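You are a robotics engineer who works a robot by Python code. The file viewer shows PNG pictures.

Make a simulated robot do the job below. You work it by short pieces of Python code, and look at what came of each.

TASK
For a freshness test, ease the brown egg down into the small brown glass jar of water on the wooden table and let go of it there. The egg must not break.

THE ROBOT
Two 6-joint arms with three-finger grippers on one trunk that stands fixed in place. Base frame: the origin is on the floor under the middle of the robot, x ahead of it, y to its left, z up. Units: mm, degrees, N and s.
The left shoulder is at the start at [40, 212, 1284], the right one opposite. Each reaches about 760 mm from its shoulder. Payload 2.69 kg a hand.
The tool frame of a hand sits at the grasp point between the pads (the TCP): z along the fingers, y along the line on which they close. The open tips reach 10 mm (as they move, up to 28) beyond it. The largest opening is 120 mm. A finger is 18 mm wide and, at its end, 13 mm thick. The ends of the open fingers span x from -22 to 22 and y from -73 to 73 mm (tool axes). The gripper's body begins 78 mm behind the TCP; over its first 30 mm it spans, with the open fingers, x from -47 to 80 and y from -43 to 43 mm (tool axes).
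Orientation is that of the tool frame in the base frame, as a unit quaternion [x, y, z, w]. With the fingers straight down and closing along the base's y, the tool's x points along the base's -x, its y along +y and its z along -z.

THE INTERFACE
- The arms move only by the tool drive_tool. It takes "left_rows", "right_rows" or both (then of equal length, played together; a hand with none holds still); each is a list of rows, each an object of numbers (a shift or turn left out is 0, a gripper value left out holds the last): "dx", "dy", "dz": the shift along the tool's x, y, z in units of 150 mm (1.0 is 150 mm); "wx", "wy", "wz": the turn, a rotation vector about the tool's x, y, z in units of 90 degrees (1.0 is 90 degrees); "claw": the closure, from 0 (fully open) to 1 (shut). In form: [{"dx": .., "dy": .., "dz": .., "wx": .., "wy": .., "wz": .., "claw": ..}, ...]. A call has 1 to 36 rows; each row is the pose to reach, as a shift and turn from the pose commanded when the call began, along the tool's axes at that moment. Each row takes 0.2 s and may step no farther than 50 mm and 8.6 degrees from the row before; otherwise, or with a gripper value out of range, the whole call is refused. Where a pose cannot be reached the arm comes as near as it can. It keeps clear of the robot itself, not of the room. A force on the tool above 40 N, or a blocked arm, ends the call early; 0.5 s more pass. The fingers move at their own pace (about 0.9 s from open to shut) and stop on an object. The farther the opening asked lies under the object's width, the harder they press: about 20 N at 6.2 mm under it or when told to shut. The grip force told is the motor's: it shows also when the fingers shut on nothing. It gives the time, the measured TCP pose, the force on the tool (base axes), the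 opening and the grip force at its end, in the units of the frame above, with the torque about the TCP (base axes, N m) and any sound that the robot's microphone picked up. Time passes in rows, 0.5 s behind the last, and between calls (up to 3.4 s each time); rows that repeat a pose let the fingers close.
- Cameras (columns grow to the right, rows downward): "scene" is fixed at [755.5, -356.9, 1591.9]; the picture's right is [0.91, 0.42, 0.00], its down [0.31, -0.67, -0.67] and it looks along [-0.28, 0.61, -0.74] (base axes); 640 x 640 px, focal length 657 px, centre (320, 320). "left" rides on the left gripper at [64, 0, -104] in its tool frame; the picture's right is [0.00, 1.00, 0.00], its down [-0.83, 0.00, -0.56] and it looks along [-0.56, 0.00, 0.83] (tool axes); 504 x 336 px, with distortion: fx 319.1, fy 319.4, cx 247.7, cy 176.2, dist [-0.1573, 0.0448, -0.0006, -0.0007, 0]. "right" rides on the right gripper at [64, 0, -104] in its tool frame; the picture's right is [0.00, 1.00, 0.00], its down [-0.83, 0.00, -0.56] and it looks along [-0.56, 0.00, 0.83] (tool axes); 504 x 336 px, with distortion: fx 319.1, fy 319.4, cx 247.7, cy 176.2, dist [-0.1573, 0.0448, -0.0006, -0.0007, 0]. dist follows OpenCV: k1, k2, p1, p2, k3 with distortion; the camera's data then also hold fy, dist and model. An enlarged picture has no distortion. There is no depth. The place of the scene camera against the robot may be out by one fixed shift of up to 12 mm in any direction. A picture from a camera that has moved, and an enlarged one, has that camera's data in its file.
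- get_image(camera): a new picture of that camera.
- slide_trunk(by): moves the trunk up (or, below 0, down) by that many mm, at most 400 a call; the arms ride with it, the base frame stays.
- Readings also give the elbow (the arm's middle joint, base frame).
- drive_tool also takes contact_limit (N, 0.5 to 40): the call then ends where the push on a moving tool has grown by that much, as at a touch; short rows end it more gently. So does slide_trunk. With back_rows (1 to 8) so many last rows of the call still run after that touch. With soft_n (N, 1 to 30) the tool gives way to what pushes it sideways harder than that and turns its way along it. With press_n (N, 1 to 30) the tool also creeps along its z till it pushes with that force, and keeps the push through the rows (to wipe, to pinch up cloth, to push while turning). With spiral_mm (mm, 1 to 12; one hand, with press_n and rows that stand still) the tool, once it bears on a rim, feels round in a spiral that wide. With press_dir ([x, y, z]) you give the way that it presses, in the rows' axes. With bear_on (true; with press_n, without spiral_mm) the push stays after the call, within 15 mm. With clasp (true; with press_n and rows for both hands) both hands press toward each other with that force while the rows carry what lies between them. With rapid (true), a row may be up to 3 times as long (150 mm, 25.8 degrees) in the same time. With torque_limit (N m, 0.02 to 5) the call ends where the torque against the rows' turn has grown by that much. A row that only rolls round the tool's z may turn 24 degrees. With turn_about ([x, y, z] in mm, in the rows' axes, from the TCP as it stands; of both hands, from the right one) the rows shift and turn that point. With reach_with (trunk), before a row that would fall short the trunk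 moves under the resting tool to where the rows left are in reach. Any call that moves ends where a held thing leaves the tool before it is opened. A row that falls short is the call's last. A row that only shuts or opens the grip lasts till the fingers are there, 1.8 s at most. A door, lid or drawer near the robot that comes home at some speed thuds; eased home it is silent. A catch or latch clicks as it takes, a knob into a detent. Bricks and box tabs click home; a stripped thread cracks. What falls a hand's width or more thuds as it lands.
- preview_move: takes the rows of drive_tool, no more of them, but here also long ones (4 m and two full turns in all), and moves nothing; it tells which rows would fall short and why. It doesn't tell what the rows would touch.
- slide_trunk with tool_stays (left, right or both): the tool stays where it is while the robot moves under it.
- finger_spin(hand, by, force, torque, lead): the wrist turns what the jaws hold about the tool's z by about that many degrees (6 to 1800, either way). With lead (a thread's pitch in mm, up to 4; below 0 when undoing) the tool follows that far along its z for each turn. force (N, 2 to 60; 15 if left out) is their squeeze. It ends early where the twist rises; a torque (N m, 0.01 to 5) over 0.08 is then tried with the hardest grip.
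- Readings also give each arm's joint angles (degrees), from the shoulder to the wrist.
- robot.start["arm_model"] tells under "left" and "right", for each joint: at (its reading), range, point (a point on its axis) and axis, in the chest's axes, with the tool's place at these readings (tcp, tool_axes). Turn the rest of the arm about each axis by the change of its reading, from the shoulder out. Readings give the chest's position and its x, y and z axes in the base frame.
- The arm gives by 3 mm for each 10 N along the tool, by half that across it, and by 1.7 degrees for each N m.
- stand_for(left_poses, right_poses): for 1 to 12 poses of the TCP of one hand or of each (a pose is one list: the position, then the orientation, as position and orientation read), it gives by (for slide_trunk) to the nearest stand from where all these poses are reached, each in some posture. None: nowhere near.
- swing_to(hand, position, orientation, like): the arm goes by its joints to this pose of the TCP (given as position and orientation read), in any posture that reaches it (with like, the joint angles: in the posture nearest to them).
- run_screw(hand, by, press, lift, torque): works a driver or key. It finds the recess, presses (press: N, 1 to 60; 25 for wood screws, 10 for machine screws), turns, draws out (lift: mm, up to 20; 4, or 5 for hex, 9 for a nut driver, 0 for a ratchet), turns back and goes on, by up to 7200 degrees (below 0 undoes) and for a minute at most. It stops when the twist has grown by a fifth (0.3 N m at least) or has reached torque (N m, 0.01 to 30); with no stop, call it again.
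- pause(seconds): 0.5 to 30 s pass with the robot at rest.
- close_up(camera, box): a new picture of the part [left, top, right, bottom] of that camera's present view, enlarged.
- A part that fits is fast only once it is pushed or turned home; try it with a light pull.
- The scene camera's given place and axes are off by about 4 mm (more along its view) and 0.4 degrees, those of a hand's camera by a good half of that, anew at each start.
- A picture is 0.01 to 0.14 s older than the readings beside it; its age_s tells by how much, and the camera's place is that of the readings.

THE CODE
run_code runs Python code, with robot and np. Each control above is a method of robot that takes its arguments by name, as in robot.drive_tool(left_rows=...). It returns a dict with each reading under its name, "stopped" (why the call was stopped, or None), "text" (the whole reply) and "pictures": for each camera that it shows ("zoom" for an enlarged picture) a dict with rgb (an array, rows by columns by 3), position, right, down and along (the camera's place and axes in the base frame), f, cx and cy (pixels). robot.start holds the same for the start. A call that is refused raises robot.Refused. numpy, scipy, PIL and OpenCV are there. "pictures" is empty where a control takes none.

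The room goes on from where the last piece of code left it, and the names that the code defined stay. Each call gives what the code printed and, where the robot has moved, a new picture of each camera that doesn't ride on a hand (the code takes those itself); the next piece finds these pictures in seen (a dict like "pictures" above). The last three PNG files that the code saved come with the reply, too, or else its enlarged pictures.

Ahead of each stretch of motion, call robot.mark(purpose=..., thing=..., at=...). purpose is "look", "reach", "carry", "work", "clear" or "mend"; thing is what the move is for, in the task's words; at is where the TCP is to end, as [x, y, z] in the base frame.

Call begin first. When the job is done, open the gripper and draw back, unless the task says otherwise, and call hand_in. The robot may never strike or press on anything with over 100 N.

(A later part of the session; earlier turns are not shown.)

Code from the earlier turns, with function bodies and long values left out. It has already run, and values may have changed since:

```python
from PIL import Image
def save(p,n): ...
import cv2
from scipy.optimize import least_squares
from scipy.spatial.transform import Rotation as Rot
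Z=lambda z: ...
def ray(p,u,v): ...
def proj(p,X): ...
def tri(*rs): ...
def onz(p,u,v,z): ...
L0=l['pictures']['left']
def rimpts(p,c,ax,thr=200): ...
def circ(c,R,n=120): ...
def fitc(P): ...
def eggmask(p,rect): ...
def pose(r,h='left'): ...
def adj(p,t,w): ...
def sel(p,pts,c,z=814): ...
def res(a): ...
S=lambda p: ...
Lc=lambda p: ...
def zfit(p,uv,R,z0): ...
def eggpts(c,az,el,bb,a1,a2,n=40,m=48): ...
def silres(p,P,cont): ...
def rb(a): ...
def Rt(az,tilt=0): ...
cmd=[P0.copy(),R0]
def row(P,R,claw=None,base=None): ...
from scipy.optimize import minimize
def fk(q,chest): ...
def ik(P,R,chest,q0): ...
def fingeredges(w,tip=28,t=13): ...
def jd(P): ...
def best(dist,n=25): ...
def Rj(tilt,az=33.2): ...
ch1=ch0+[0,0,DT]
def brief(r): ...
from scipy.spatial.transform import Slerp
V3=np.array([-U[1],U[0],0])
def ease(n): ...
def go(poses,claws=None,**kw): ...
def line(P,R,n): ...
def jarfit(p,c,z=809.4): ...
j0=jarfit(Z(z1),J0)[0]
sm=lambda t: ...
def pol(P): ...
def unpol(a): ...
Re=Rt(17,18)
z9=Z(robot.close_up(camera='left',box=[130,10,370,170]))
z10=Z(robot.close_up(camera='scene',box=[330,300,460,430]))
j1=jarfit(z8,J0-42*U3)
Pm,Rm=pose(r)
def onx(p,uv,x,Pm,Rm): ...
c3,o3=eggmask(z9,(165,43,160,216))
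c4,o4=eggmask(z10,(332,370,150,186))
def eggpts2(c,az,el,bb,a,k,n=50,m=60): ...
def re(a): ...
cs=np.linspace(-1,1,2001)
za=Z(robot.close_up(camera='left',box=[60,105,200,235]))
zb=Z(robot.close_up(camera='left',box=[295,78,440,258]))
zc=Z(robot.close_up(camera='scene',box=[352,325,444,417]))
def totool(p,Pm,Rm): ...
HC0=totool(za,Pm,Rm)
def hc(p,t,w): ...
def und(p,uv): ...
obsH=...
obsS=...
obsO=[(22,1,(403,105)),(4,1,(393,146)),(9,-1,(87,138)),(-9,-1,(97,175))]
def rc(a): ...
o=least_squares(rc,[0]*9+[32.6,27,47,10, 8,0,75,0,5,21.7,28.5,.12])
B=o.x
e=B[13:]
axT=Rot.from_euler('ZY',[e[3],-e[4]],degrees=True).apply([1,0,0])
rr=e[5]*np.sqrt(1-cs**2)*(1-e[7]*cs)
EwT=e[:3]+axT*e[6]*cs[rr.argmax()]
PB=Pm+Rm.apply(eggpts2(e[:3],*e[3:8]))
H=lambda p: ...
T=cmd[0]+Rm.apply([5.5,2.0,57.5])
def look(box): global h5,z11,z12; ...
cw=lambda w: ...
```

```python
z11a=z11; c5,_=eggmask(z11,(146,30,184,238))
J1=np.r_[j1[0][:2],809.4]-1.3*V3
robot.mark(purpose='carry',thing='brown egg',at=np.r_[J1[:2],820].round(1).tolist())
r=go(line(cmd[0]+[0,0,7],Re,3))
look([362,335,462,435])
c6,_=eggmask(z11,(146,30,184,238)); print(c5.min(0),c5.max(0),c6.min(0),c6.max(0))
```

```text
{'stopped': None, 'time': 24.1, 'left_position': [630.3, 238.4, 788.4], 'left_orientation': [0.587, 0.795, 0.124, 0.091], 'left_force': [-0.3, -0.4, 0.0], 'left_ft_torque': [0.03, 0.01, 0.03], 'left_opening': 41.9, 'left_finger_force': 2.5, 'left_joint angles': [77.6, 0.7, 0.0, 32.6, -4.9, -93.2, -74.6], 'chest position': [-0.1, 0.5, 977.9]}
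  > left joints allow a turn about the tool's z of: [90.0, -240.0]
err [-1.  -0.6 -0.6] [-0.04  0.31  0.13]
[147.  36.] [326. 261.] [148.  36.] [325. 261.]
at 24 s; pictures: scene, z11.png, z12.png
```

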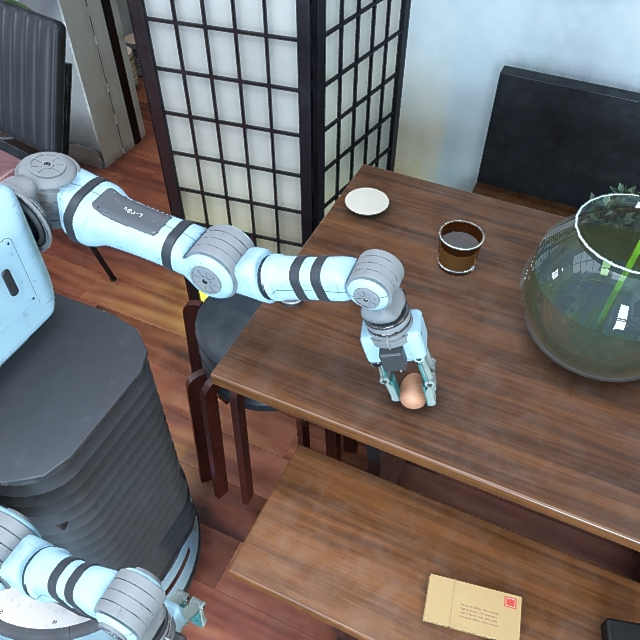

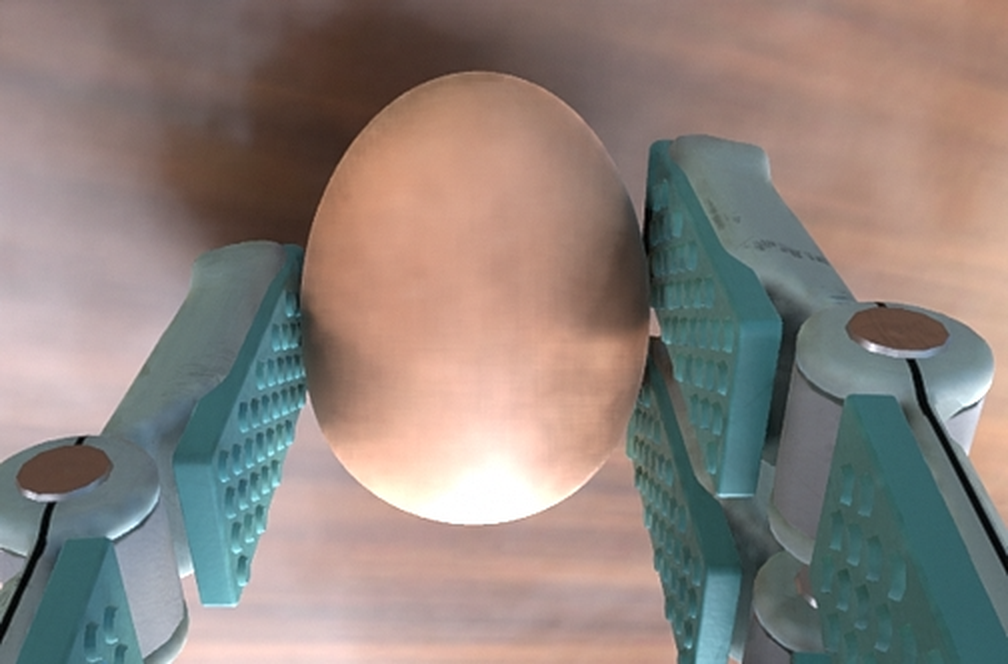

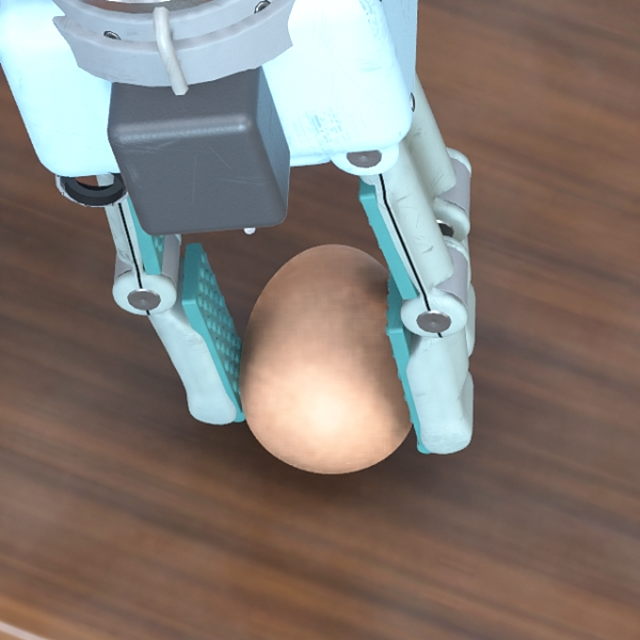

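```python
AZ=np.degrees(pol(J1)[1]); U1=np.array([np.cos(np.radians(AZ)),np.sin(np.radians(AZ)),0]); V1=np.array([-U1[1],U1[0],0]); UP=np.array([0,0,1.])
Rf=Rt(AZ,39.8); ecT=np.array([0,0,22.])
Th=J1+3*U1-2.5*V1+36*UP-Rf.apply(ecT)
Pa,Ra=cmd[0].copy(),cmd[1]; sl=Slerp([0,1],Rot.concatenate([Ra,Rf]))
WR=np.array([0,0,220.4]); a0,a1=pol(Pa-Ra.apply(WR)),pol(Th-Rf.apply(WR))
ps=[];N=24;q=np.array(r['left_joint angles']);ok=True
for i in range(1,N+1):
    s1,s2,s3=sm(i/14),sm((i-1)/22),sm((i-18)/6); R=sl(s2)
    a=a0+(a1-a0)*s2; a[0]-=8*np.sin(np.pi*i/N)
    P=unpol(a)+R.apply(WR); P[2]=Pa[2]+(875-Pa[2])*s1+(Th[2]-875)*s3
    q,e=ik(P,R,ch1,q); pts=fk(q,ch1)[2]; re_=np.linalg.norm(pts[5]-pts[1]); ok&=re_<531
    ps.append((P,R))
    if i%3==0: print(P.round(0),q.round(0),re_.round(1))
if ok:
    r=go(ps); look([405,175,515,285]); save(h5,'h5.png')
```

```text
[630. 247. 799.] [ 78.   2.   0.  35.  -5. -95. -75.] 524.6
[632. 284. 823.] [ 79.   5.   0.  36.  -4. -95. -77.] 523.0
[633. 341. 850.] [ 82.  11.   0.  36.  -4. -94. -80.] 523.1
[630. 408. 870.] [ 83.  17.   0.  36.  -3. -90. -82.] 523.6
[620. 473. 875.] [ 82.  24.   0.  37.  -0. -86. -85.] 522.7
[608. 528. 875.] [ 80.  29.   0.  37.   3. -81. -86.] 522.5
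[598. 562. 869.] [ 79.  33.   0.  36.   5. -77. -87.] 523.1
[598. 571. 862.] [ 79.  34.   0.  34.   5. -75. -88.] 525.2
{'stopped': None, 'time': 29.5, 'left_position': [597.3, 570.7, 860.1], 'left_orientation': [0.45, 0.827, 0.298, 0.161], 'left_force': [0.6, 0.4, -1.0], 'left_ft_torque': [-0.04, 0.06, -0.01], 'left_opening': 41.9, 'left_finger_force': 2.4, 'left_joint angles': [78.1, 33.9, 0.0, 35.4, 5.5, -75.7, -87.5], 'chest position': [-0.0, 0.7, 977.9]}
  > left joints allow a turn about the tool's z of: [80.0, -260.0]
err [-0.6 -0.1 -2.2] [-0.03  0.25  0.03]
at 29 s; pictures: scene, z11.png, z12.png, h5.png
```

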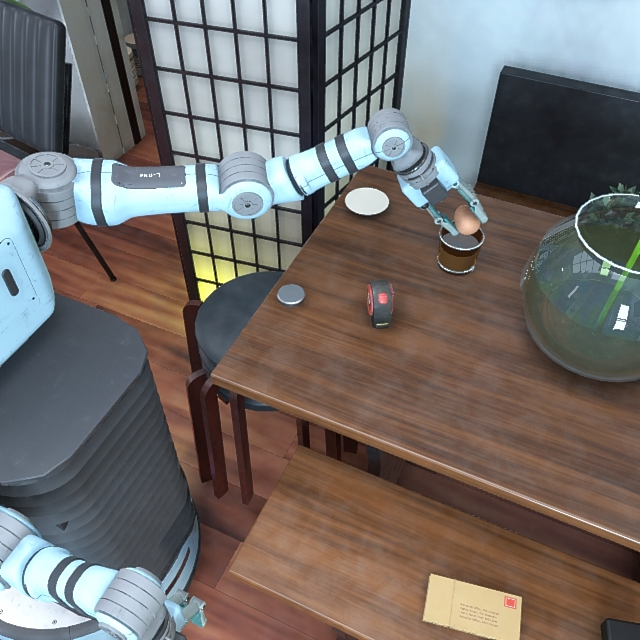

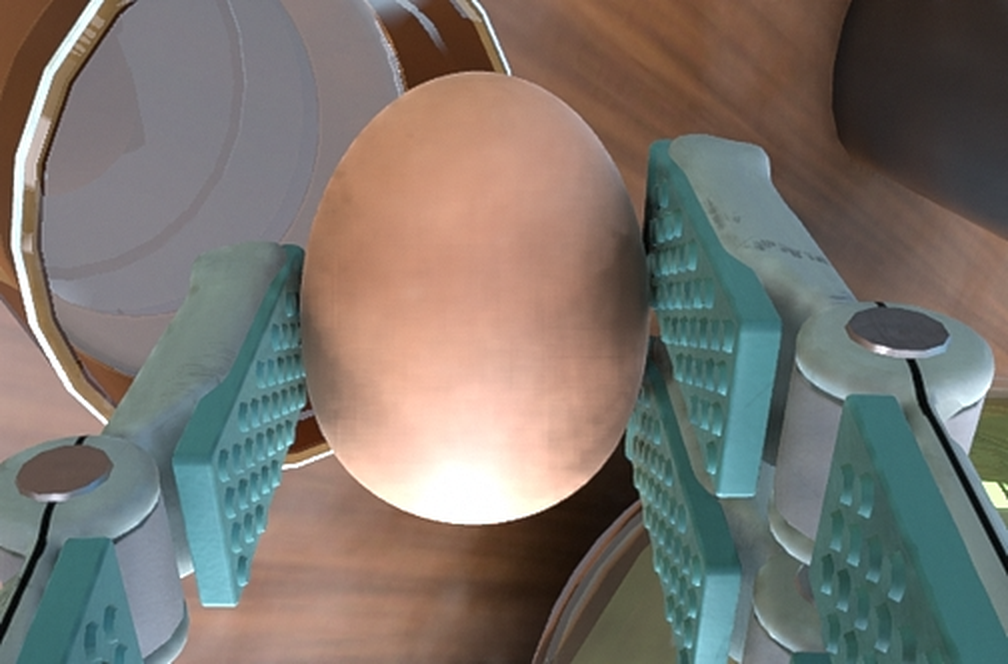

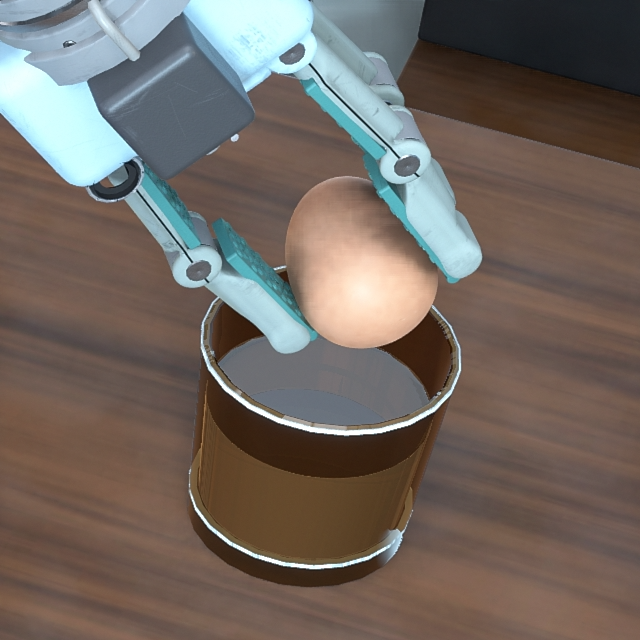

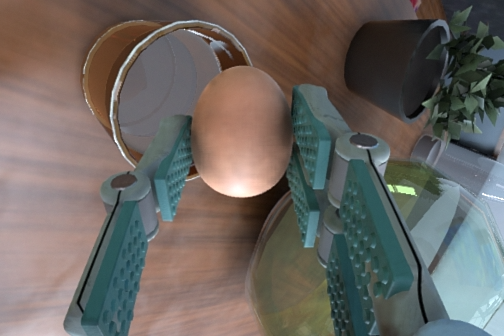

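```python
zd=Z(robot.close_up(camera='left',box=[70,10,300,195])); Image.fromarray(zd['rgb']).resize((1512,996),Image.LANCZOS).save('zd.png')
ze=Z(robot.close_up(camera='scene',box=[420,185,505,270])); Image.fromarray(ze['rgb']).resize((1280,1280),Image.LANCZOS).save('ze.png')
```

```text
at 29 s; pictures: zd.png, ze.png
```

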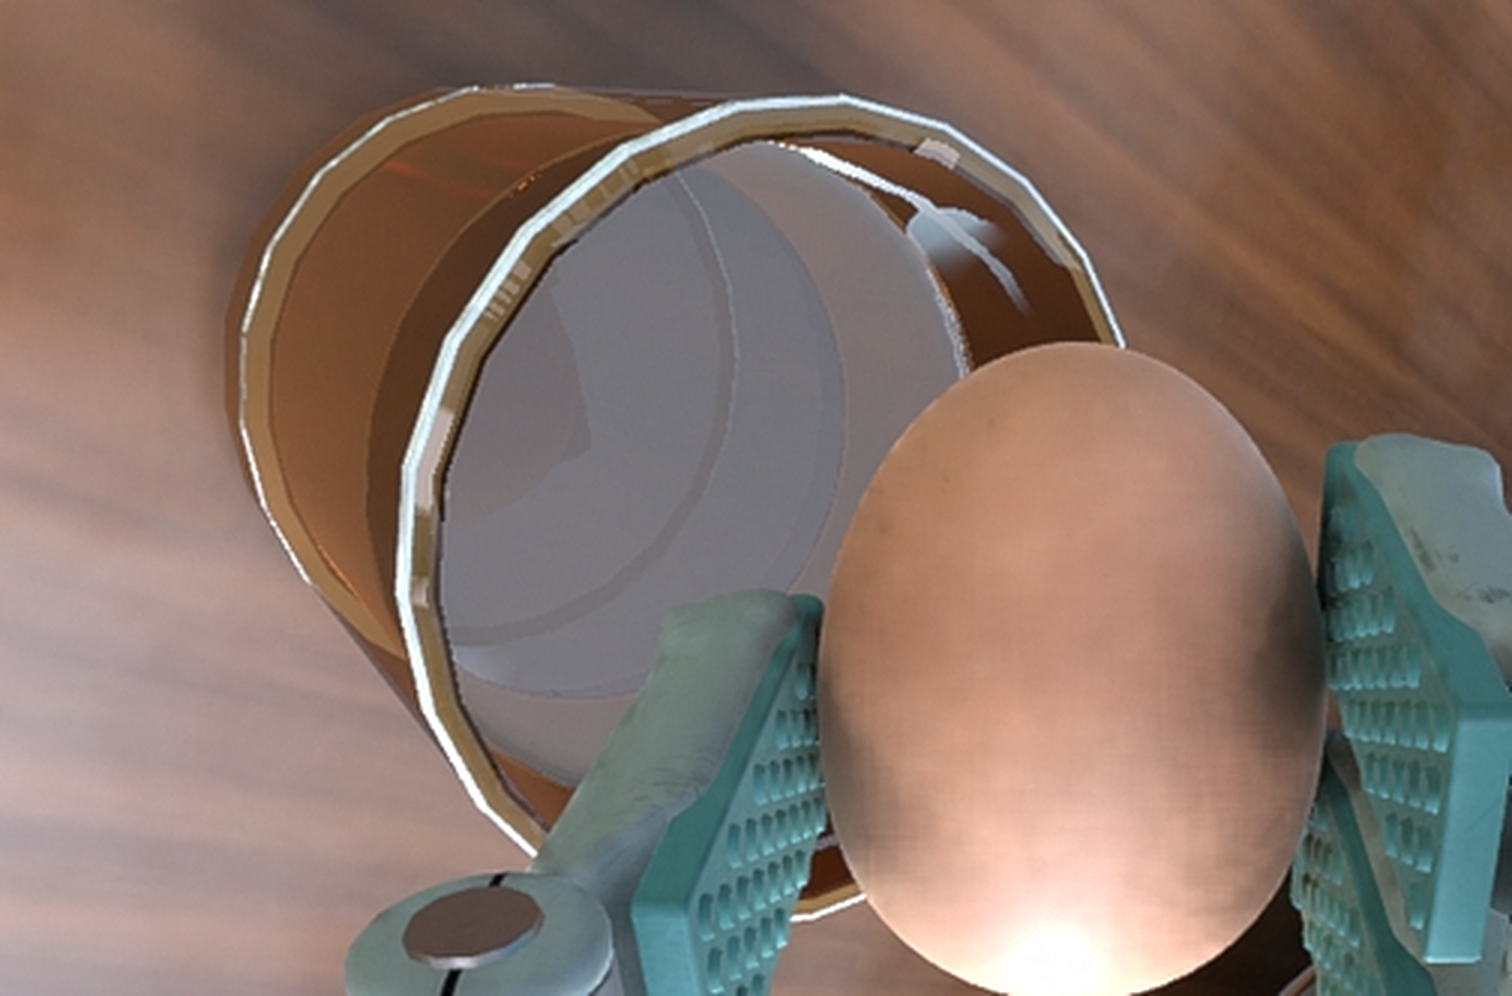

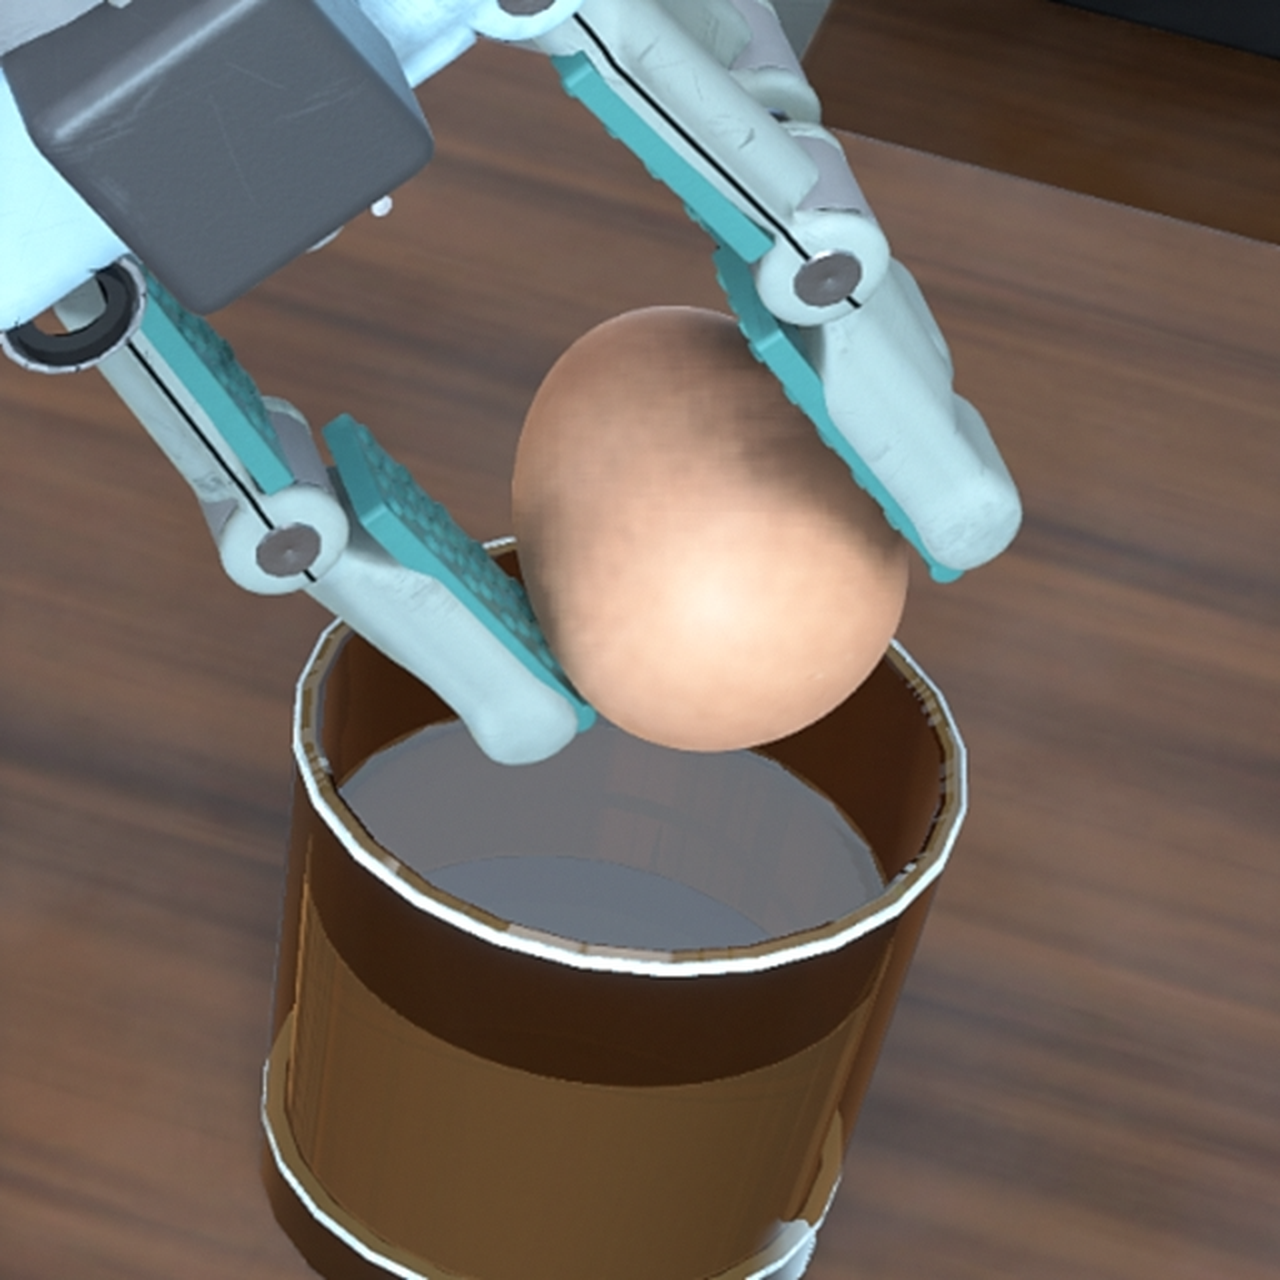

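```python
Pm,Rm=pose(r)
rimH=np.array([(535,857),(478,806),(420,713),(395,594),(403,466),(443,338),(517,229),(618,146),(728,101),(843,93),(947,121),(1030,180),(1090,258),(1125,340),(810,921),(862,899)])/3
inH=np.array([(490,770),(455,680),(440,570),(447,470),(485,360),(550,262),(640,187),(740,143),(840,137),(1005,203),(1065,275)])/3
rimS=np.array([(337,617),(299,682),(294,746),(312,812),(358,872),(428,922),(514,957),(610,976),(700,977),(795,960),(875,927),(932,877),(965,815),(968,752),(942,688),(895,640),(500,537)])/2
eggS=np.array([(680,306),(620,315),(570,348),(530,405),(513,480),(520,560),(545,640),(600,712),(660,744),(710,751),(770,742),(830,711),(880,660),(905,595),(720,312)])/2
fS=[(-9,-1,0,(590,724)),(9,-1,1,(347,413)),(-9,-1,1,(387,505)),(-22,1,0,(936,582)),(-22,1,1,(757,345))]
fH=[(9,-1,0,(820,598)),(9,-1,1,(688,905)),(22,1,0,(1328,445)),(22,1,1,(1457,708)),(4,1,1,(1425,962))]
c7=c6[(c6[:,1]<120)|(c6[:,1]>215)]; c7=np.vstack([c7,[(151.5,150),(324.5,148),(153,175),(322.5,178),(152.5,132),(323.5,130),(159,203),(316,205)]])
def rj(a):
    ts=a[:3]; Jc=a[3:6]; Ro=a[6]; ec=a[7:10]; az,el=a[10:12]; hw,tip=a[12:14]
    sp=adj(S(ze),ts,[0,0,0]); hp=H(zd); hb=dict(hp); hb['position']=Pm+Rm.apply(hp['position'])
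    for k in('right','down','along'): hb[k]=Rm.apply(hp[k])
    out=[ts/4]
    for p,pts in((sp,rimS),(hb,rimH)):
        P=np.array([onz(p,u,v,Jc[2]) for u,v in pts]); out.append((np.hypot(*(P[:,:2]-Jc[:2]).T)-Ro)/.4)
    st=totool(sp,Pm,Rm)
    for x,s,k,uv in fS: out.append((proj(st,[x,s*hw,tip-k*B[11]])[0]-np.array(uv)/2)/st['f']*1200/.5)
    for x,s,k,uv in fH: out.append((proj(hp,[x,s*hw,tip-k*B[11]])[0]-np.array(uv)/3)/hp['f']*120/.4)
    P=eggpts2(ec,az,el,*B[18:21],n=70,m=90); out.append(silres(H(z11),P,c7)/.5)
    hull=cv2.convexHull(proj(st,P).astype('float32'),returnPoints=False)[:,0]; uv=proj(st,P)[hull]; ed=np.roll(uv,-1,0)-uv; nn=np.c_[ed[:,1],-ed[:,0]]/np.linalg.norm(ed,axis=1)[:,None]
    nn*=np.sign(((uv-uv.mean(0))*nn).sum(1))[:,None]
    out.append(np.array([((q-uv)*nn).sum(1).max() for q in eggS])/st['f']*1200/.4)
    rj.hb=hb
    return np.concatenate(out)
o=least_squares(rj,[0,0,0,*J1,40.5,4,0,20,0,-10,22,26.5]); C=o.x; print(C.round(2),o.cost)
Jc=C[3:6]; print('inner R',np.round([np.hypot(*(onz(rj.hb,u,v,Jc[2])[:2]-Jc[:2])) for u,v in inH],1))
EGT=eggpts2(C[7:10],C[10],C[11],*B[18:21],n=24,m=32); F=np.array([U1,V1,UP])
print('egg mid rel jar',F@(Pm+Rm.apply(C[7:10])-Jc))
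for nm,uvs in(('inner arc',[(735,350),(700,200),(700,505),(600,605),(470,642)]),('blue',[(845,430),(800,260),(720,180),(800,575),(550,695),(470,680)]),('waterbase',[(270,400),(290,270),(370,165),(480,117),(300,530)]),('surface',[(365,490),(390,350),(470,220),(960,330),(900,235),(540,775)])):
    oo=least_squares(lambda a:[np.hypot(*(onz(rj.hb,u/3,v/3,a[0])[:2]-Jc[:2]))-a[1] for u,v in uvs],[760,35]); print(nm,oo.x.round(1),oo.fun.round(1))
```

```text
[ -0.65   2.1   -1.69 604.73 581.33 807.55  40.83   3.3    0.51  21.31   1.61  -9.22  22.18  27.31] 58.98345648780631
inner R [37.9 37.3 37.  37.2 37.2 37.2 37.1 37.2 37.1 37.6 37.7]
egg mid rel jar [ 1.95678902 -1.54790996 36.45149041]
inner arc [718.6  38.9] [ 0.2  1.5  0.1 -0.7 -1.1]
blue [759.7  32.2] [ 0.1  0.2  0.1 -0.  -0.7  0.3]
waterbase [747.5  33.6] [-0.5  0.1  0.3  0.1 -0.1]
surface [784.4  35.4] [-0.  -0.1  0.2  0.3 -0.4 -0.1]
at 29 s; pictures: none, as the robot has not moved
```

```python
FE=fingeredges(43.4,tip=27.6)
def jd(P):
    d=P-Jc; z=d[:,2]; a=37.2+np.minimum(z,0)*.055-np.hypot(d[:,0],d[:,1])
    return np.where((a>0)&(z>0),np.hypot(a,z),np.maximum(a,z))
off=cmd[0]-Pm; dR=cmd[1]*Rm.inv(); SH3=np.array(r['chest position'])+[39.8,211.9,0]
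print('present reach meas',np.linalg.norm(Pm-Rm.apply(WR)-SH3),'cmd',np.linalg.norm(cmd[0]-cmd[1].apply(WR)-SH3)); pts=fk(r['left_joint angles'],ch1)[2]; print('joints',np.linalg.norm(pts[5]-pts[1]))
def un(a): 
    R=Rt(AZ,a[3])*Rot.from_euler('z',a[4],degrees=True); return Jc+F.T@a[:3]-R.apply(C[7:10]),R
def con(a):
    T,R=un(a); return np.r_[jd(R.apply(FE)+T)-1,jd(R.apply(EGT)+T)-1,532.5-np.linalg.norm(T-R.apply(WR)-SH3)]
for roll in (-20,-10,0,10,20,30):
    o=minimize(lambda a:a[2],[10,0,5,41,roll],constraints={'type':'ineq','fun':con},bounds=[(-20,20),(-20,20),(-35,50),(20,60),(roll,roll+.01)],method='SLSQP'); print(o.x.round(1),con(o.x).min().round(2))
    if roll==0: af=o.x
```

```text
present reach meas 524.789115191161 cmd 524.8684465890152
joints 523.8572773051768
[  9.7   6.3  -1.1  39.2 -20. ] -0.0
[ 12.2   2.6  -2.5  39.7 -10. ] -0.0
[13.3  3.3 -2.7 39.9  0. ] -0.0
[13.9  2.3 -1.9 40.  10. ] 0.0
[14.3  0.8 -1.5 40.3 20. ] -0.0
[14.6 -0.1  1.4 44.8 30. ] -0.0
at 29 s; pictures: none, as the robot has not moved
```

```python
T,R=un(af); Tc=T+off
robot.mark(purpose='carry',thing='brown egg',at=T.round(1).tolist())
r=go(line(Tc,dR*R,12),contact_limit=2.0)
def look2():
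    global zd,ze
    zd=Z(robot.close_up(camera='left',box=[90,20,370,230])); Image.fromarray(zd['rgb']).resize((1512,996),Image.LANCZOS).save('zd.png')
    ze=Z(robot.close_up(camera='scene',box=[420,195,505,280])); Image.fromarray(ze['rgb']).resize((1280,1280),Image.LANCZOS).save('ze.png')
    Pm,Rm=pose(r); print('egg mid rel jar (if held)',F@(Pm+Rm.apply(C[7:10])-Jc),'finger clr',jd(Rm.apply(FE)+Pm).min(),'egg clr',jd(Rm.apply(EGT)+Pm).min())
    jj=jarfit(ze,J1)[0]; print('jar',jj,F[:2,:2]@(jj[:2]-j1[0][:2]),np.linalg.norm(jj[:2]-j0[:2]))
look2()
```

```text
{'stopped': "stopped in row 12 (left hand): the force on the tool changed by as much as was asked; the commanded pose now lies on the row's line, as far along as the tool got", 'time': 32.3, 'left_position': [602.0, 579.7, 828.0], 'left_orientation': [0.45, 0.825, 0.301, 0.163], 'left_force': [0.8, 0.2, 0.3], 'left_ft_torque': [0.0, 0.01, -0.02], 'left_opening': 41.9, 'left_finger_force': 2.8, 'left_joint angles': [78.2, 34.0, 0.0, 26.5, 5.9, -66.6, -88.7], 'chest position': [-0.1, 0.7, 977.8]}
  > left joints allow a turn about the tool's z of: [80.0, -260.0]
  > stopped in row 12 (left hand): the force on the tool changed by as much as was asked; the commanded pose now lies on the row's line, as far along as the tool got
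err [-2.7 -1.3  5. ] [ 0.11  0.23 -0.06]
egg mid rel jar (if held) [10.92655604  3.42657292  4.46310647] finger clr 3.572328322201256 egg clr 3.7719390384946516
jar [604.95 579.59  39.96] [-0.40992509 -0.24690367] 42.21543438127803
at 32 s; pictures: scene, zd.png, ze.png
```

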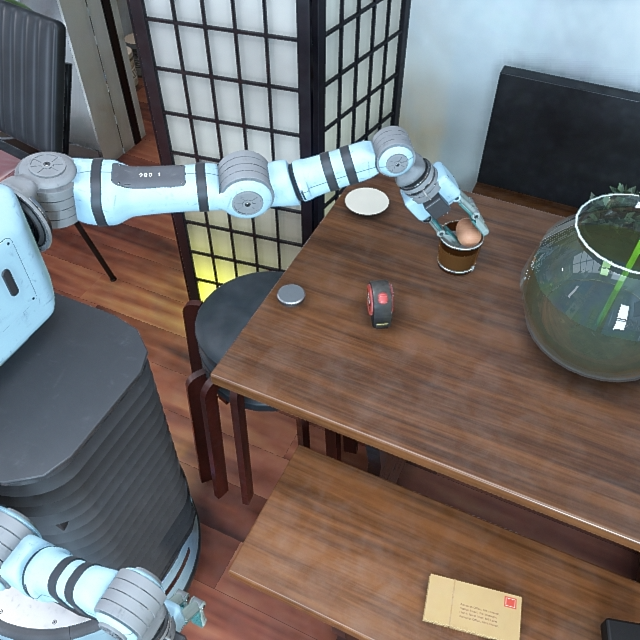

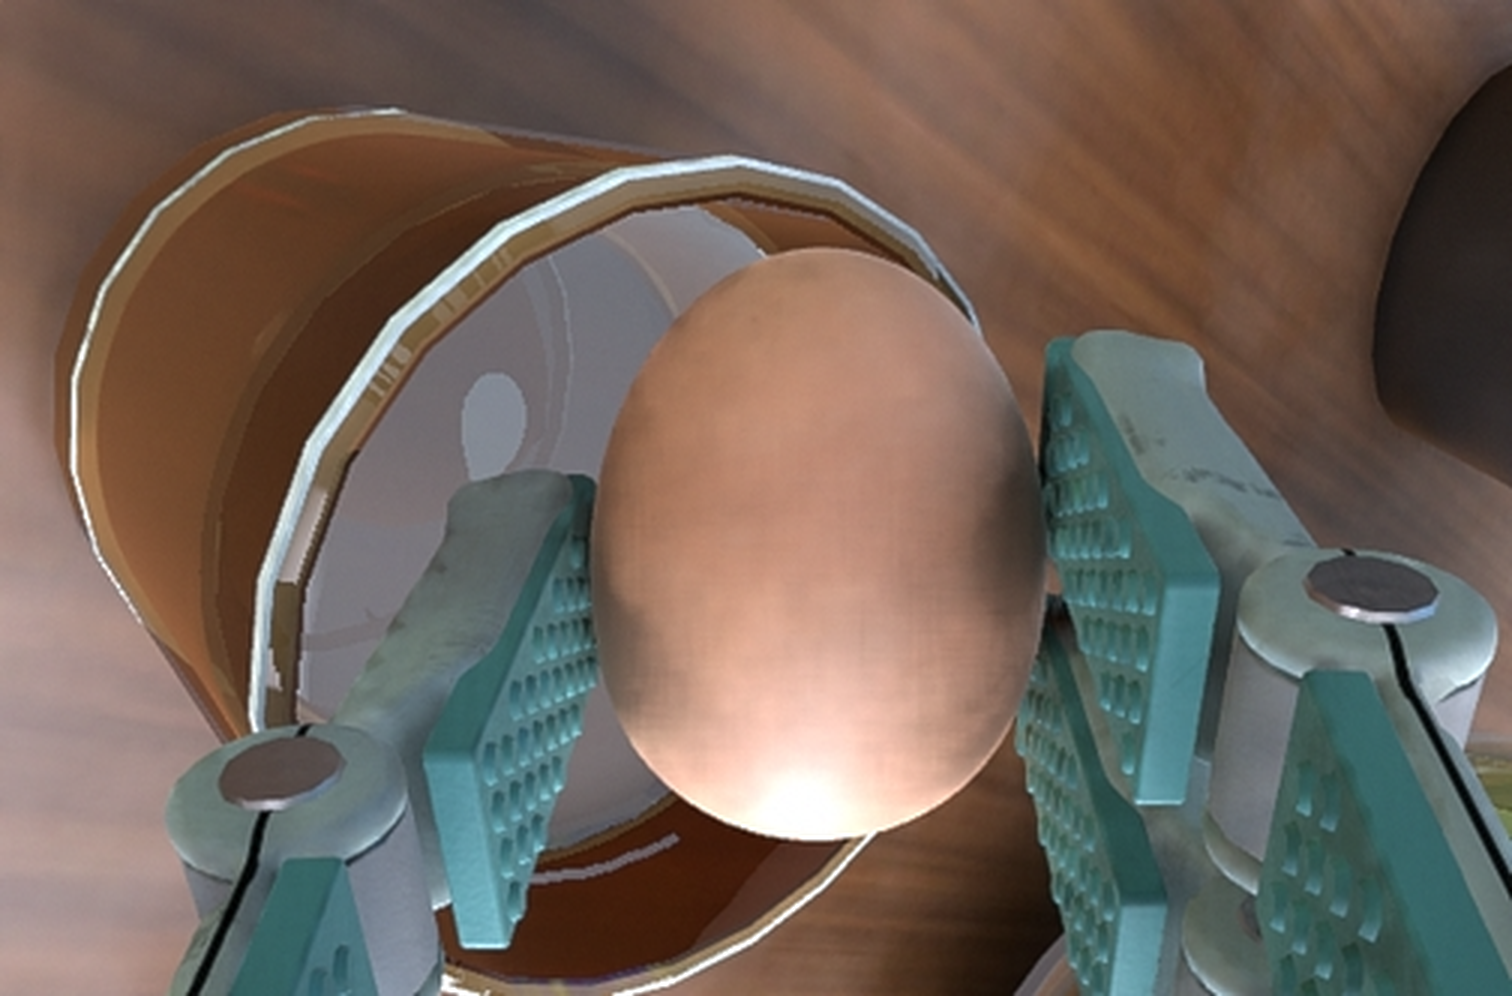

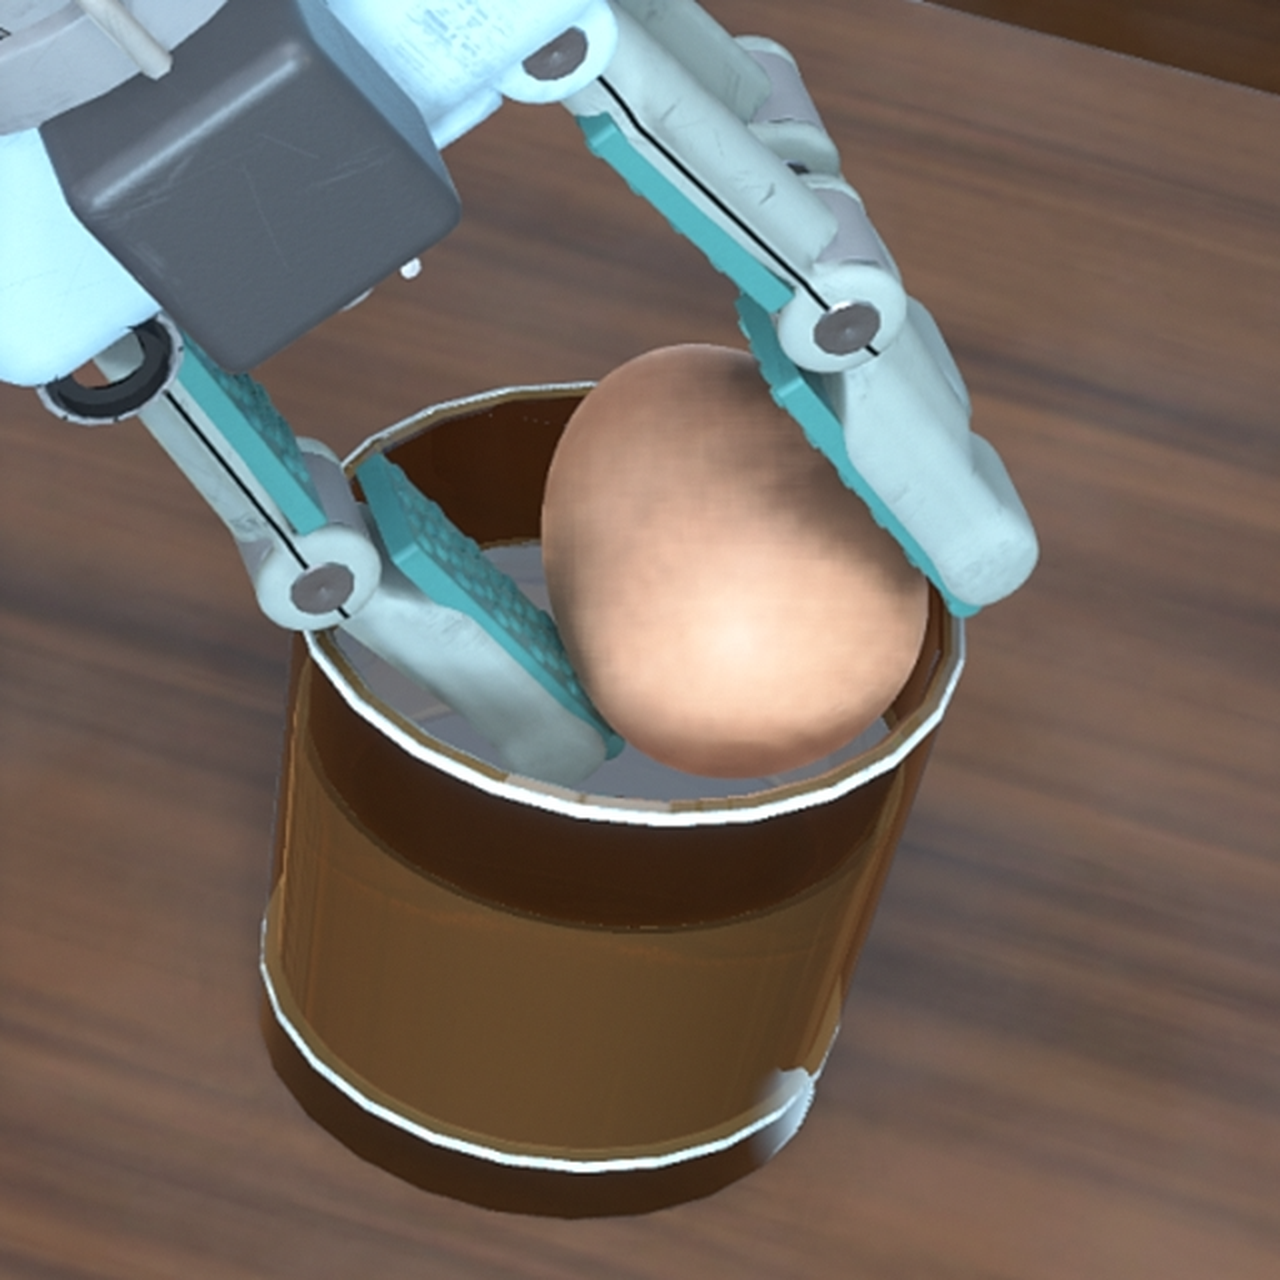

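```python
Pm,Rm=pose(r)
hp=H(zd)
def onxT(p,uv,x):
    o,d=ray(p,*uv); return (o+d*(x-o[0])/d[0]).round(1)
print('hinge',onxT(hp,(281/3,772/3),12),'knuckle out',onxT(hp,(166/3,820/3),9.5),'in',onxT(hp,(408/3,790/3),9.5),'pad',onxT(hp,(470/3,752/3),9),'tip out',onxT(hp,(448/3,505/3),6),'tip',onxT(hp,(592/3,477/3),9))
print('pair hinge',onxT(hp,(1372/3,586/3),25),onxT(hp,(1497/3,630/3),22.5),onxT(hp,(1165/3,575/3),22),onxT(hp,(1203/3,360/3),19))
def rimfit(zd,pts,Pm,Rm):
    hp=H(zd); hb=dict(hp); hb['position']=Pm+Rm.apply(hp['position'])
    for k in('right','down','along'): hb[k]=Rm.apply(hp[k])
    o=least_squares(lambda a:[np.hypot(*(onz(hb,u/3,v/3,a[2])[:2]-a[:2]))-40.83 for u,v in pts],Jc); return o.x,o.fun.std()
jj,sd=rimfit(zd,[(250,715),(256,578),(306,442),(388,320),(496,225),(615,169),(732,155),(838,179),(920,233),(972,308),(820,895),(742,952),(645,990)],Pm,Rm); print('rim now',jj,sd,F@(jj-Jc))
```

```text
hinge [ 12.  -32.5 -27.1] knuckle out [  9.5 -39.7 -28.7] in [  9.5 -25.5 -25.6] pad [  9.  -22.7 -20.5] tip out [  6.  -35.5  27.4] tip [  9.  -21.3  26.9]
pair hinge [ 25.   32.  -28.3] [ 22.5  39.5 -29. ] [ 22.   22.2 -20.8] [19.  36.1 30. ]
rim now [603.87367227 579.70041733 809.30053386] 0.25991894934014453 [-1.599626   -0.90050411  1.75009344]
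at 32 s; pictures: none, as the robot has not moved
```

```python
TIP=27.6
def fing(xc,s):
    E=[]
    def sec(k):
        t=13.3+4.2*max(k-3,0)/52; h=9+2*k/55
        return [np.array([xc+x,s*y,TIP-k]) for x,y in((-9,0),(9,0),(h,t-2),(h-2,t),(-h+2,t),(-h,t-2))]
    c=sec(0)
    for i in range(6): E+=[c[i]+(c[(i+1)%6]-c[i])*k for k in np.linspace(0,1,10,endpoint=False)]
    for k in np.arange(1,58,1.): E+=sec(k)+[np.array([xc+x,0,TIP-k]) for x in(-6,-3,0,3,6)]
    return np.array(E)
FS=fing(0,-1); FP=np.vstack([fing(13,1),fing(-13,1)])
fs=lambda w:FS-[0,w/2+1,0]; fp=lambda w:FP+[0,w/2+1,0]
def jd2(P):
    d=P-Jc; z=d[:,2]; a=np.abs(np.hypot(d[:,0],d[:,1])-39-np.minimum(z,0)*.055)-1.8
    return np.where((a>0)&(z>0),np.hypot(a,z),np.maximum(a,z))
def jdo(P):
    d=P-Jc; z=d[:,2]; a=np.hypot(d[:,0],d[:,1])-40.8-np.minimum(z,0)*.055
    return np.where((a>0)&(z>0),np.hypot(a,z),np.maximum(a,z))
axT=Rot.from_euler('ZY',[C[10],-C[11]],degrees=True).apply([1,0,0]); EW=C[7:10]-3.9*axT; print('widest in tool',EW)
def plan(roll,yaw=0):
    def u2(a):
        R=Rt(AZ+yaw,a[3])*Rot.from_euler('z',roll,degrees=True); return Jc+F.T@a[:3]-R.apply(EW),R
    best=None
    for th in np.arange(32,46,.5):
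        R=u2([0,0,0,th])[1]; n=R.apply([0,1,0]); nh=n*[1,1,0]/np.hypot(*n[:2]); th_=np.cross(UP,nh)
        P=R.apply(EGT-EW); pn,pt=P@nh,P@th_
        def wedge(z):
            Rr=37.2+min(z,0)*.055; ts=np.arange(-7,7,.1); v=np.nan_to_num(np.sqrt(np.maximum(Rr**2-(pt[None]+ts[:,None])**2,0))-pn).min(1); k=v.argmax(); return Jc+nh*v[k]+th_*ts[k]+UP*z
        zA=next(z for z in np.arange(-10,30,.25) if jd2(R.apply(fp(41.9)-EW)+wedge(z)-.7*nh).min()>1 and jd(R.apply(fs(41.9)-EW)+wedge(z)-.7*nh).min()>1)
        # release: egg's equator level with the single finger's tip edge
        res=None
        for xo in np.arange(-6,6.1,2):
            tipc=np.array([xo,-28.5,TIP])
            for D in np.arange(36,0,-.5):
                T=wedge(-D)-22.1*nh-R.apply(tipc)
                if jd(R.apply(fs(55))+T).min()>1: break
            if xo==0: D0=D;T0=T
            if res is None or D>res[0]: res=(D,xo)
        TA=wedge(zA)-R.apply(EW); w=next(w for w in np.arange(44,100.) if jdo(R.apply(fp(w)+[0,(w-55)/2,0])+T0).min()>1.5)
        rch=max(np.linalg.norm(TA-R.apply(WR)-SH3),np.linalg.norm(TA+n*(w-42)/2-8*UP-R.apply(WR)-SH3))
        if rch<533: return dict(roll=roll,yaw=yaw,th=th,zA=zA,bottom=round(zA+P[:,2].min(),1),D0=D0,best=res,w=w,el=round(np.degrees(np.arcsin(n[2]))),naz=round(np.degrees(np.arctan2(nh@V1,nh@U1))),xz=R.apply([1,0,0])[2].round(2),egg=(F@(wedge(zA)-Jc)).round(1))
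for roll in (-70,-60,-50,-40,-30,0,30,40,50,60,70): print(str(plan(roll)).replace('np.float64',''))
```

```text
widest in tool [-0.54780805  0.39834231 21.93601006]
{'roll': -70, 'yaw': 0, 'th': (38.5), 'zA': (14.0), 'bottom': (-9.9), 'D0': (16.0), 'best': ((22.5), (6.0)), 'w': (51.0), 'el': 12, 'naz': 74, 'xz': (-0.58), 'egg': array([ 5.9, 13.9, 14. ])}
{'roll': -60, 'yaw': 0, 'th': (39.0), 'zA': (10.0), 'bottom': (-13.6), 'D0': (14.0), 'best': ((19.0), (6.0)), 'w': (51.0), 'el': 18, 'naz': 66, 'xz': (-0.55), 'egg': array([ 8.5, 12.4, 10. ])}
{'roll': -50, 'yaw': 0, 'th': (39.5), 'zA': (6.25), 'bottom': (-16.9), 'D0': (12.0), 'best': ((16.0), (6.0)), 'w': (48.0), 'el': 24, 'naz': 57, 'xz': (-0.49), 'egg': array([10.9, 10.5,  6.2])}
{'roll': -40, 'yaw': 0, 'th': (40.0), 'zA': (2.75), 'bottom': (-19.9), 'D0': (10.5), 'best': ((13.5), (6.0)), 'w': (44.0), 'el': 29, 'naz': 48, 'xz': (-0.41), 'egg': array([12.4,  8.4,  2.8])}
{'roll': -30, 'yaw': 0, 'th': (40.0), 'zA': (0.75), 'bottom': (-21.6), 'D0': (9.5), 'best': ((12.0), (6.0)), 'w': (44.0), 'el': 34, 'naz': 37, 'xz': (-0.32), 'egg': array([13.7,  6.2,  0.8])}
{'roll': 0, 'yaw': 0, 'th': (40.5), 'zA': (1.75), 'bottom': (-20.4), 'D0': (8.5), 'best': ((8.5), (0.0)), 'w': (44.0), 'el': 41, 'naz': 0, 'xz': (0.0), 'egg': array([15.1,  0.2,  1.8])}
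{'roll': 30, 'yaw': 0, 'th': (40.0), 'zA': (0.75), 'bottom': (-22.3), 'D0': (9.0), 'best': ((11.5), (-6.0)), 'w': (44.0), 'el': 34, 'naz': -37, 'xz': (0.32), 'egg': array([13. , -7.2,  0.8])}
{'roll': 40, 'yaw': 0, 'th': (40.0), 'zA': (2.75), 'bottom': (-20.7), 'D0': (10.0), 'best': ((13.5), (-6.0)), 'w': (44.0), 'el': 29, 'naz': -48, 'xz': (0.41), 'egg': array([12.3, -8.7,  2.8])}
{'roll': 50, 'yaw': 0, 'th': (39.5), 'zA': (5.25), 'bottom': (-18.4), 'D0': (11.0), 'best': ((15.5), (-6.0)), 'w': (47.0), 'el': 24, 'naz': -57, 'xz': (0.49), 'egg': array([  9.3, -11.6,   5.2])}
{'roll': 60, 'yaw': 0, 'th': (39.0), 'zA': (9.5), 'bottom': (-14.4), 'D0': (13.0), 'best': ((18.5), (-6.0)), 'w': (50.0), 'el': 18, 'naz': -66, 'xz': (0.55), 'egg': array([  7.6, -12.9,   9.5])}
{'roll': 70, 'yaw': 0, 'th': (38.0), 'zA': (13.25), 'bottom': (-10.7), 'D0': (15.5), 'best': ((22.0), (-6.0)), 'w': (51.0), 'el': 12, 'naz': -74, 'xz': (0.58), 'egg': array([  4.7, -14.3,  13.2])}
at 32 s; pictures: none, as the robot has not moved
```

```python
Reg=Rot.from_euler('ZY',[C[10],-C[11]],degrees=True); bb,aa,kk=B[18:21]
tt=np.linspace(0,np.pi,400); PROF=np.c_[aa*np.cos(tt),bb*np.sin(tt)*(1-kk*np.cos(tt))]
from scipy.spatial import cKDTree
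KT=cKDTree(PROF)
def eggsd(Pts,ew,R):
    q=Reg.inv().apply(R.inv().apply(Pts-ew)+EW-C[7:10]); sr=np.c_[q[:,0],np.hypot(q[:,1],q[:,2])]; d,i=KT.query(sr)
    i=np.clip(i,1,398); tg=PROF[i+1]-PROF[i-1]; nn=np.c_[tg[:,1],-tg[:,0]]/np.linalg.norm(tg,axis=1)[:,None]
    return ((sr-PROF[i])*nn).sum(1)
PAD=np.array([[x,0,TIP-k] for x in np.arange(-9,9.1,1) for k in np.arange(0,16,1.)])
EGD=eggpts2(C[7:10],C[10],C[11],*B[18:21],n=40,m=60)-EW
def restz(T,R,w,Regg=None):
    Regg=Regg or R
    pad=R.apply(PAD-[0,w/2+1,0])+T; P=Regg.apply(EGD); P=P[cv2.convexHull(P[:,:2].astype('float32'),returnPoints=False)[:,0]]
    n=R.apply([0,1,0]); a0=np.arctan2(n[1],n[0]); prof=[]
    for z in np.arange(12,-26,-1.):
        Rr=37.2+min(z,0)*.055; bst=-99
        for da in np.radians(np.arange(-48,49,6)):
            d=np.array([np.cos(a0+da),np.sin(a0+da),0]); t=np.cross(UP,d); v=(np.sqrt(Rr**2-(P@t)**2)-P@d).min()
            bst=max(bst,eggsd(pad,Jc+d*v+UP*z,Regg).min())
        prof.append((z,bst))
    prof=np.array(prof); k=prof[:,1].argmin(); hit=prof[prof[:,1]<0]
    return (hit[0,0] if len(hit) else None),prof[k].round(1)
def holdpose(roll,th,cl=.8):
    R=Rt(AZ,th)*Rot.from_euler('z',roll,degrees=True); n=R.apply([0,1,0]); nh=n*[1,1,0]/np.hypot(*n[:2])
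    def con(a):
        T=Jc+F.T@a-R.apply(EW); return np.r_[jd(R.apply(fs(43.4))+T)-cl,jd2(R.apply(fp(41.9))+T)-1,jd(R.apply(EGT)+T)-.6,533.3-np.linalg.norm(T-R.apply(WR)-SH3)]
    o=minimize(lambda a:a[2],[11,7,8],constraints={'type':'ineq','fun':con},method='SLSQP'); return Jc+F.T@o.x-R.apply(EW),R,o.x,con(o.x).min(),nh
for roll,th in((0,40),(-30,39.7),(-40,39.4),(-40,38.8),(-45,39.2),(-45,38.5),(-50,39),(-50,38)):
    T,R,a,cm,nh=holdpose(roll,th); print(roll,th,a.round(1),round(cm,2),'single clr',jd(R.apply(fs(43.4))+T).min().round(1),'corner z',(T+R.apply([9,-22.7,TIP])-Jc)[2].round(1))
    for back in (0,2,4,6,8,10):
        up=next(u for u in np.arange(-3,30,.25) if min(jd(R.apply(fs(43.4))+T-back*nh+u*UP).min(),jd2(R.apply(fp(43.4))+T-back*nh+u*UP).min())>.7)
        print('    ',back,up,restz(T-back*nh+up*UP,R,43.4))
```

```text
0 40 [11.   7.   8.5] 0.0 single clr 1.3 corner z -10.7
     0 -0.75 (np.float64(1.0), array([-13. ,  -4.9]))
     2 1.25 (np.float64(-1.0), array([-11. ,  -2.8]))
     4 3.25 (np.float64(-4.0), array([-9. , -0.6]))
     6 5.0 (None, array([-7. ,  1.5]))
     8 7.0 (None, array([-5. ,  3.6]))
     10 9.25 (None, array([-3. ,  5.7]))
-30 39.7 [13.3  5.5  1.1] -0.0 single clr 0.8 corner z -19.1
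     0 0.0 (np.float64(-2.0), array([-19. ,  -7.4]))
     2 1.5 (np.float64(-3.0), array([-18. ,  -5.4]))
     4 3.75 (np.float64(-4.0), array([-16. ,  -3.3]))
     6 5.75 (np.float64(-7.0), array([-14. ,  -1.3]))
     8 7.5 (None, array([-12. ,   0.7]))
     10 9.5 (None, array([-11. ,   2.8]))
-40 39.4 [12.5  7.7  2.6] -0.0 single clr 3.3 corner z -16.9
     0 -1.25 (np.float64(-1.0), array([-18. ,  -6.4]))
     2 0.75 (np.float64(-3.0), array([-17. ,  -4.4]))
     4 1.0 (np.float64(-6.0), array([-17. ,  -2.5]))
     6 2.0 (np.float64(-11.0), array([-16. ,  -0.5]))
     8 4.0 (None, array([-14. ,   1.6]))
     10 6.25 (None, array([-12. ,   3.6]))
-40 38.8 [9.1 6.7 4.2] -0.0 single clr 2.1 corner z -15.2
     0 -0.5 (np.float64(-5.0), array([-16. ,  -2.8]))
     2 0.0 (np.float64(-9.0), array([-15. ,  -0.8]))
     4 1.75 (None, array([-14. ,   1.2]))
     6 4.0 (None, array([-12. ,   3.3]))
     8 6.25 (None, array([-10. ,   5.3]))
     10 8.5 (None, array([-8. ,  7.4]))
-45 39.2 [11.   7.   5.8] 0.0 single clr 5.2 corner z -13.1
     0 -0.75 (np.float64(-2.0), array([-15. ,  -3.9]))
     2 -0.5 (np.float64(-5.0), array([-15. ,  -1.9]))
     4 -0.5 (None, array([-15.,   0.]))
     6 -0.75 (None, array([-15. ,   1.9]))
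     8 1.5 (None, array([-13.,   4.]))
     10 4.0 (None, array([-11. ,   6.1]))
-45 38.5 [8.5 7.  5.9] 0.0 single clr 3.8 corner z -12.9
     0 -0.5 (np.float64(-5.0), array([-14. ,  -1.6]))
     2 -0.5 (None, array([-14. ,   0.3]))
     4 -0.5 (None, array([-15. ,   2.2]))
     6 1.75 (None, array([-12. ,   4.3]))
     8 4.0 (None, array([-10. ,   6.3]))
     10 6.25 (None, array([-8. ,  8.4]))
-50 39 [11.   7.   7.6] 0.0 single clr 7.2 corner z -10.8
     0 -0.5 (np.float64(-2.0), array([-12. ,  -2.9]))
     2 -0.5 (np.float64(-7.0), array([-13. ,  -0.9]))
     4 -0.75 (None, array([-13.,   1.]))
     6 -1.5 (None, array([-14.,   3.]))
     8 -1.0 (None, array([-13.,   5.]))
     10 1.25 (None, array([-11. ,   7.1]))
-50 38 [7.6 6.9 7.6] -0.0 single clr 5.4 corner z -10.5
     0 -0.5 (np.float64(-10.0), array([-12. ,  -0.1]))
     2 -0.5 (None, array([-12. ,   1.8]))
     4 -1.0 (None, array([-13. ,   3.7]))
     6 -0.75 (None, array([-13. ,   5.7]))
     8 2.0 (None, array([-11. ,   7.8]))
     10 4.5 (None, array([-9. ,  9.9]))
at 32 s; pictures: none, as the robot has not moved
```

```python
TA,RA,aA,_,nh=holdpose(-40,39.4)
Preal=Pm+(Jc-jj); e0=Preal+Rm.apply(EW); e1=TA+RA.apply(EW)+1.5*UP-1.0*nh
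print(F@(e0-Jc),F@(e1-Jc))
sl=Slerp([0,1],Rot.concatenate([Rm,RA])); ps=[]; mn=9
for s in ease(10):
    R=sl(min(s,1)); P=e0+(e1-e0)*s+UP*1.0*np.sin(np.pi*s)-R.apply(EW); ps.append((P,R))
    cl=[jd(R.apply(fs(41.9))+P).min(),jd2(R.apply(fp(41.9))+P).min(),jd(R.apply(EGT)+P).min()]; mn=min(mn,*cl); print(np.round(cl,1),np.linalg.norm(P-R.apply(WR)-SH3).round(1))
if mn>1:
    cmd[:]=[Preal,Rm]
    robot.mark(purpose='carry',thing='brown egg',at=TA.round(1).tolist())
    r=go(ps,contact_limit=2.5); look2()
```

```text
[12.8393622   0.4795604   2.15755473] [11.81109243  6.96890022  4.11333137]
[ 0.7 11.6  1.7] 531.6
[ 0.7 11.1  1.7] 531.7
[ 0.9 10.4  1.6] 531.8
[1.4 9.3 1.4] 531.9
[1.9 7.8 1.4] 532.1
[2.5 6.1 1.3] 532.2
[3.1 4.3 1.4] 532.4
[3.7 2.7 1.4] 532.5
[4.2 1.7 1.5] 532.6
[4.4 1.4 1.5] 532.6
at 32 s; pictures: none, as the robot has not moved
```

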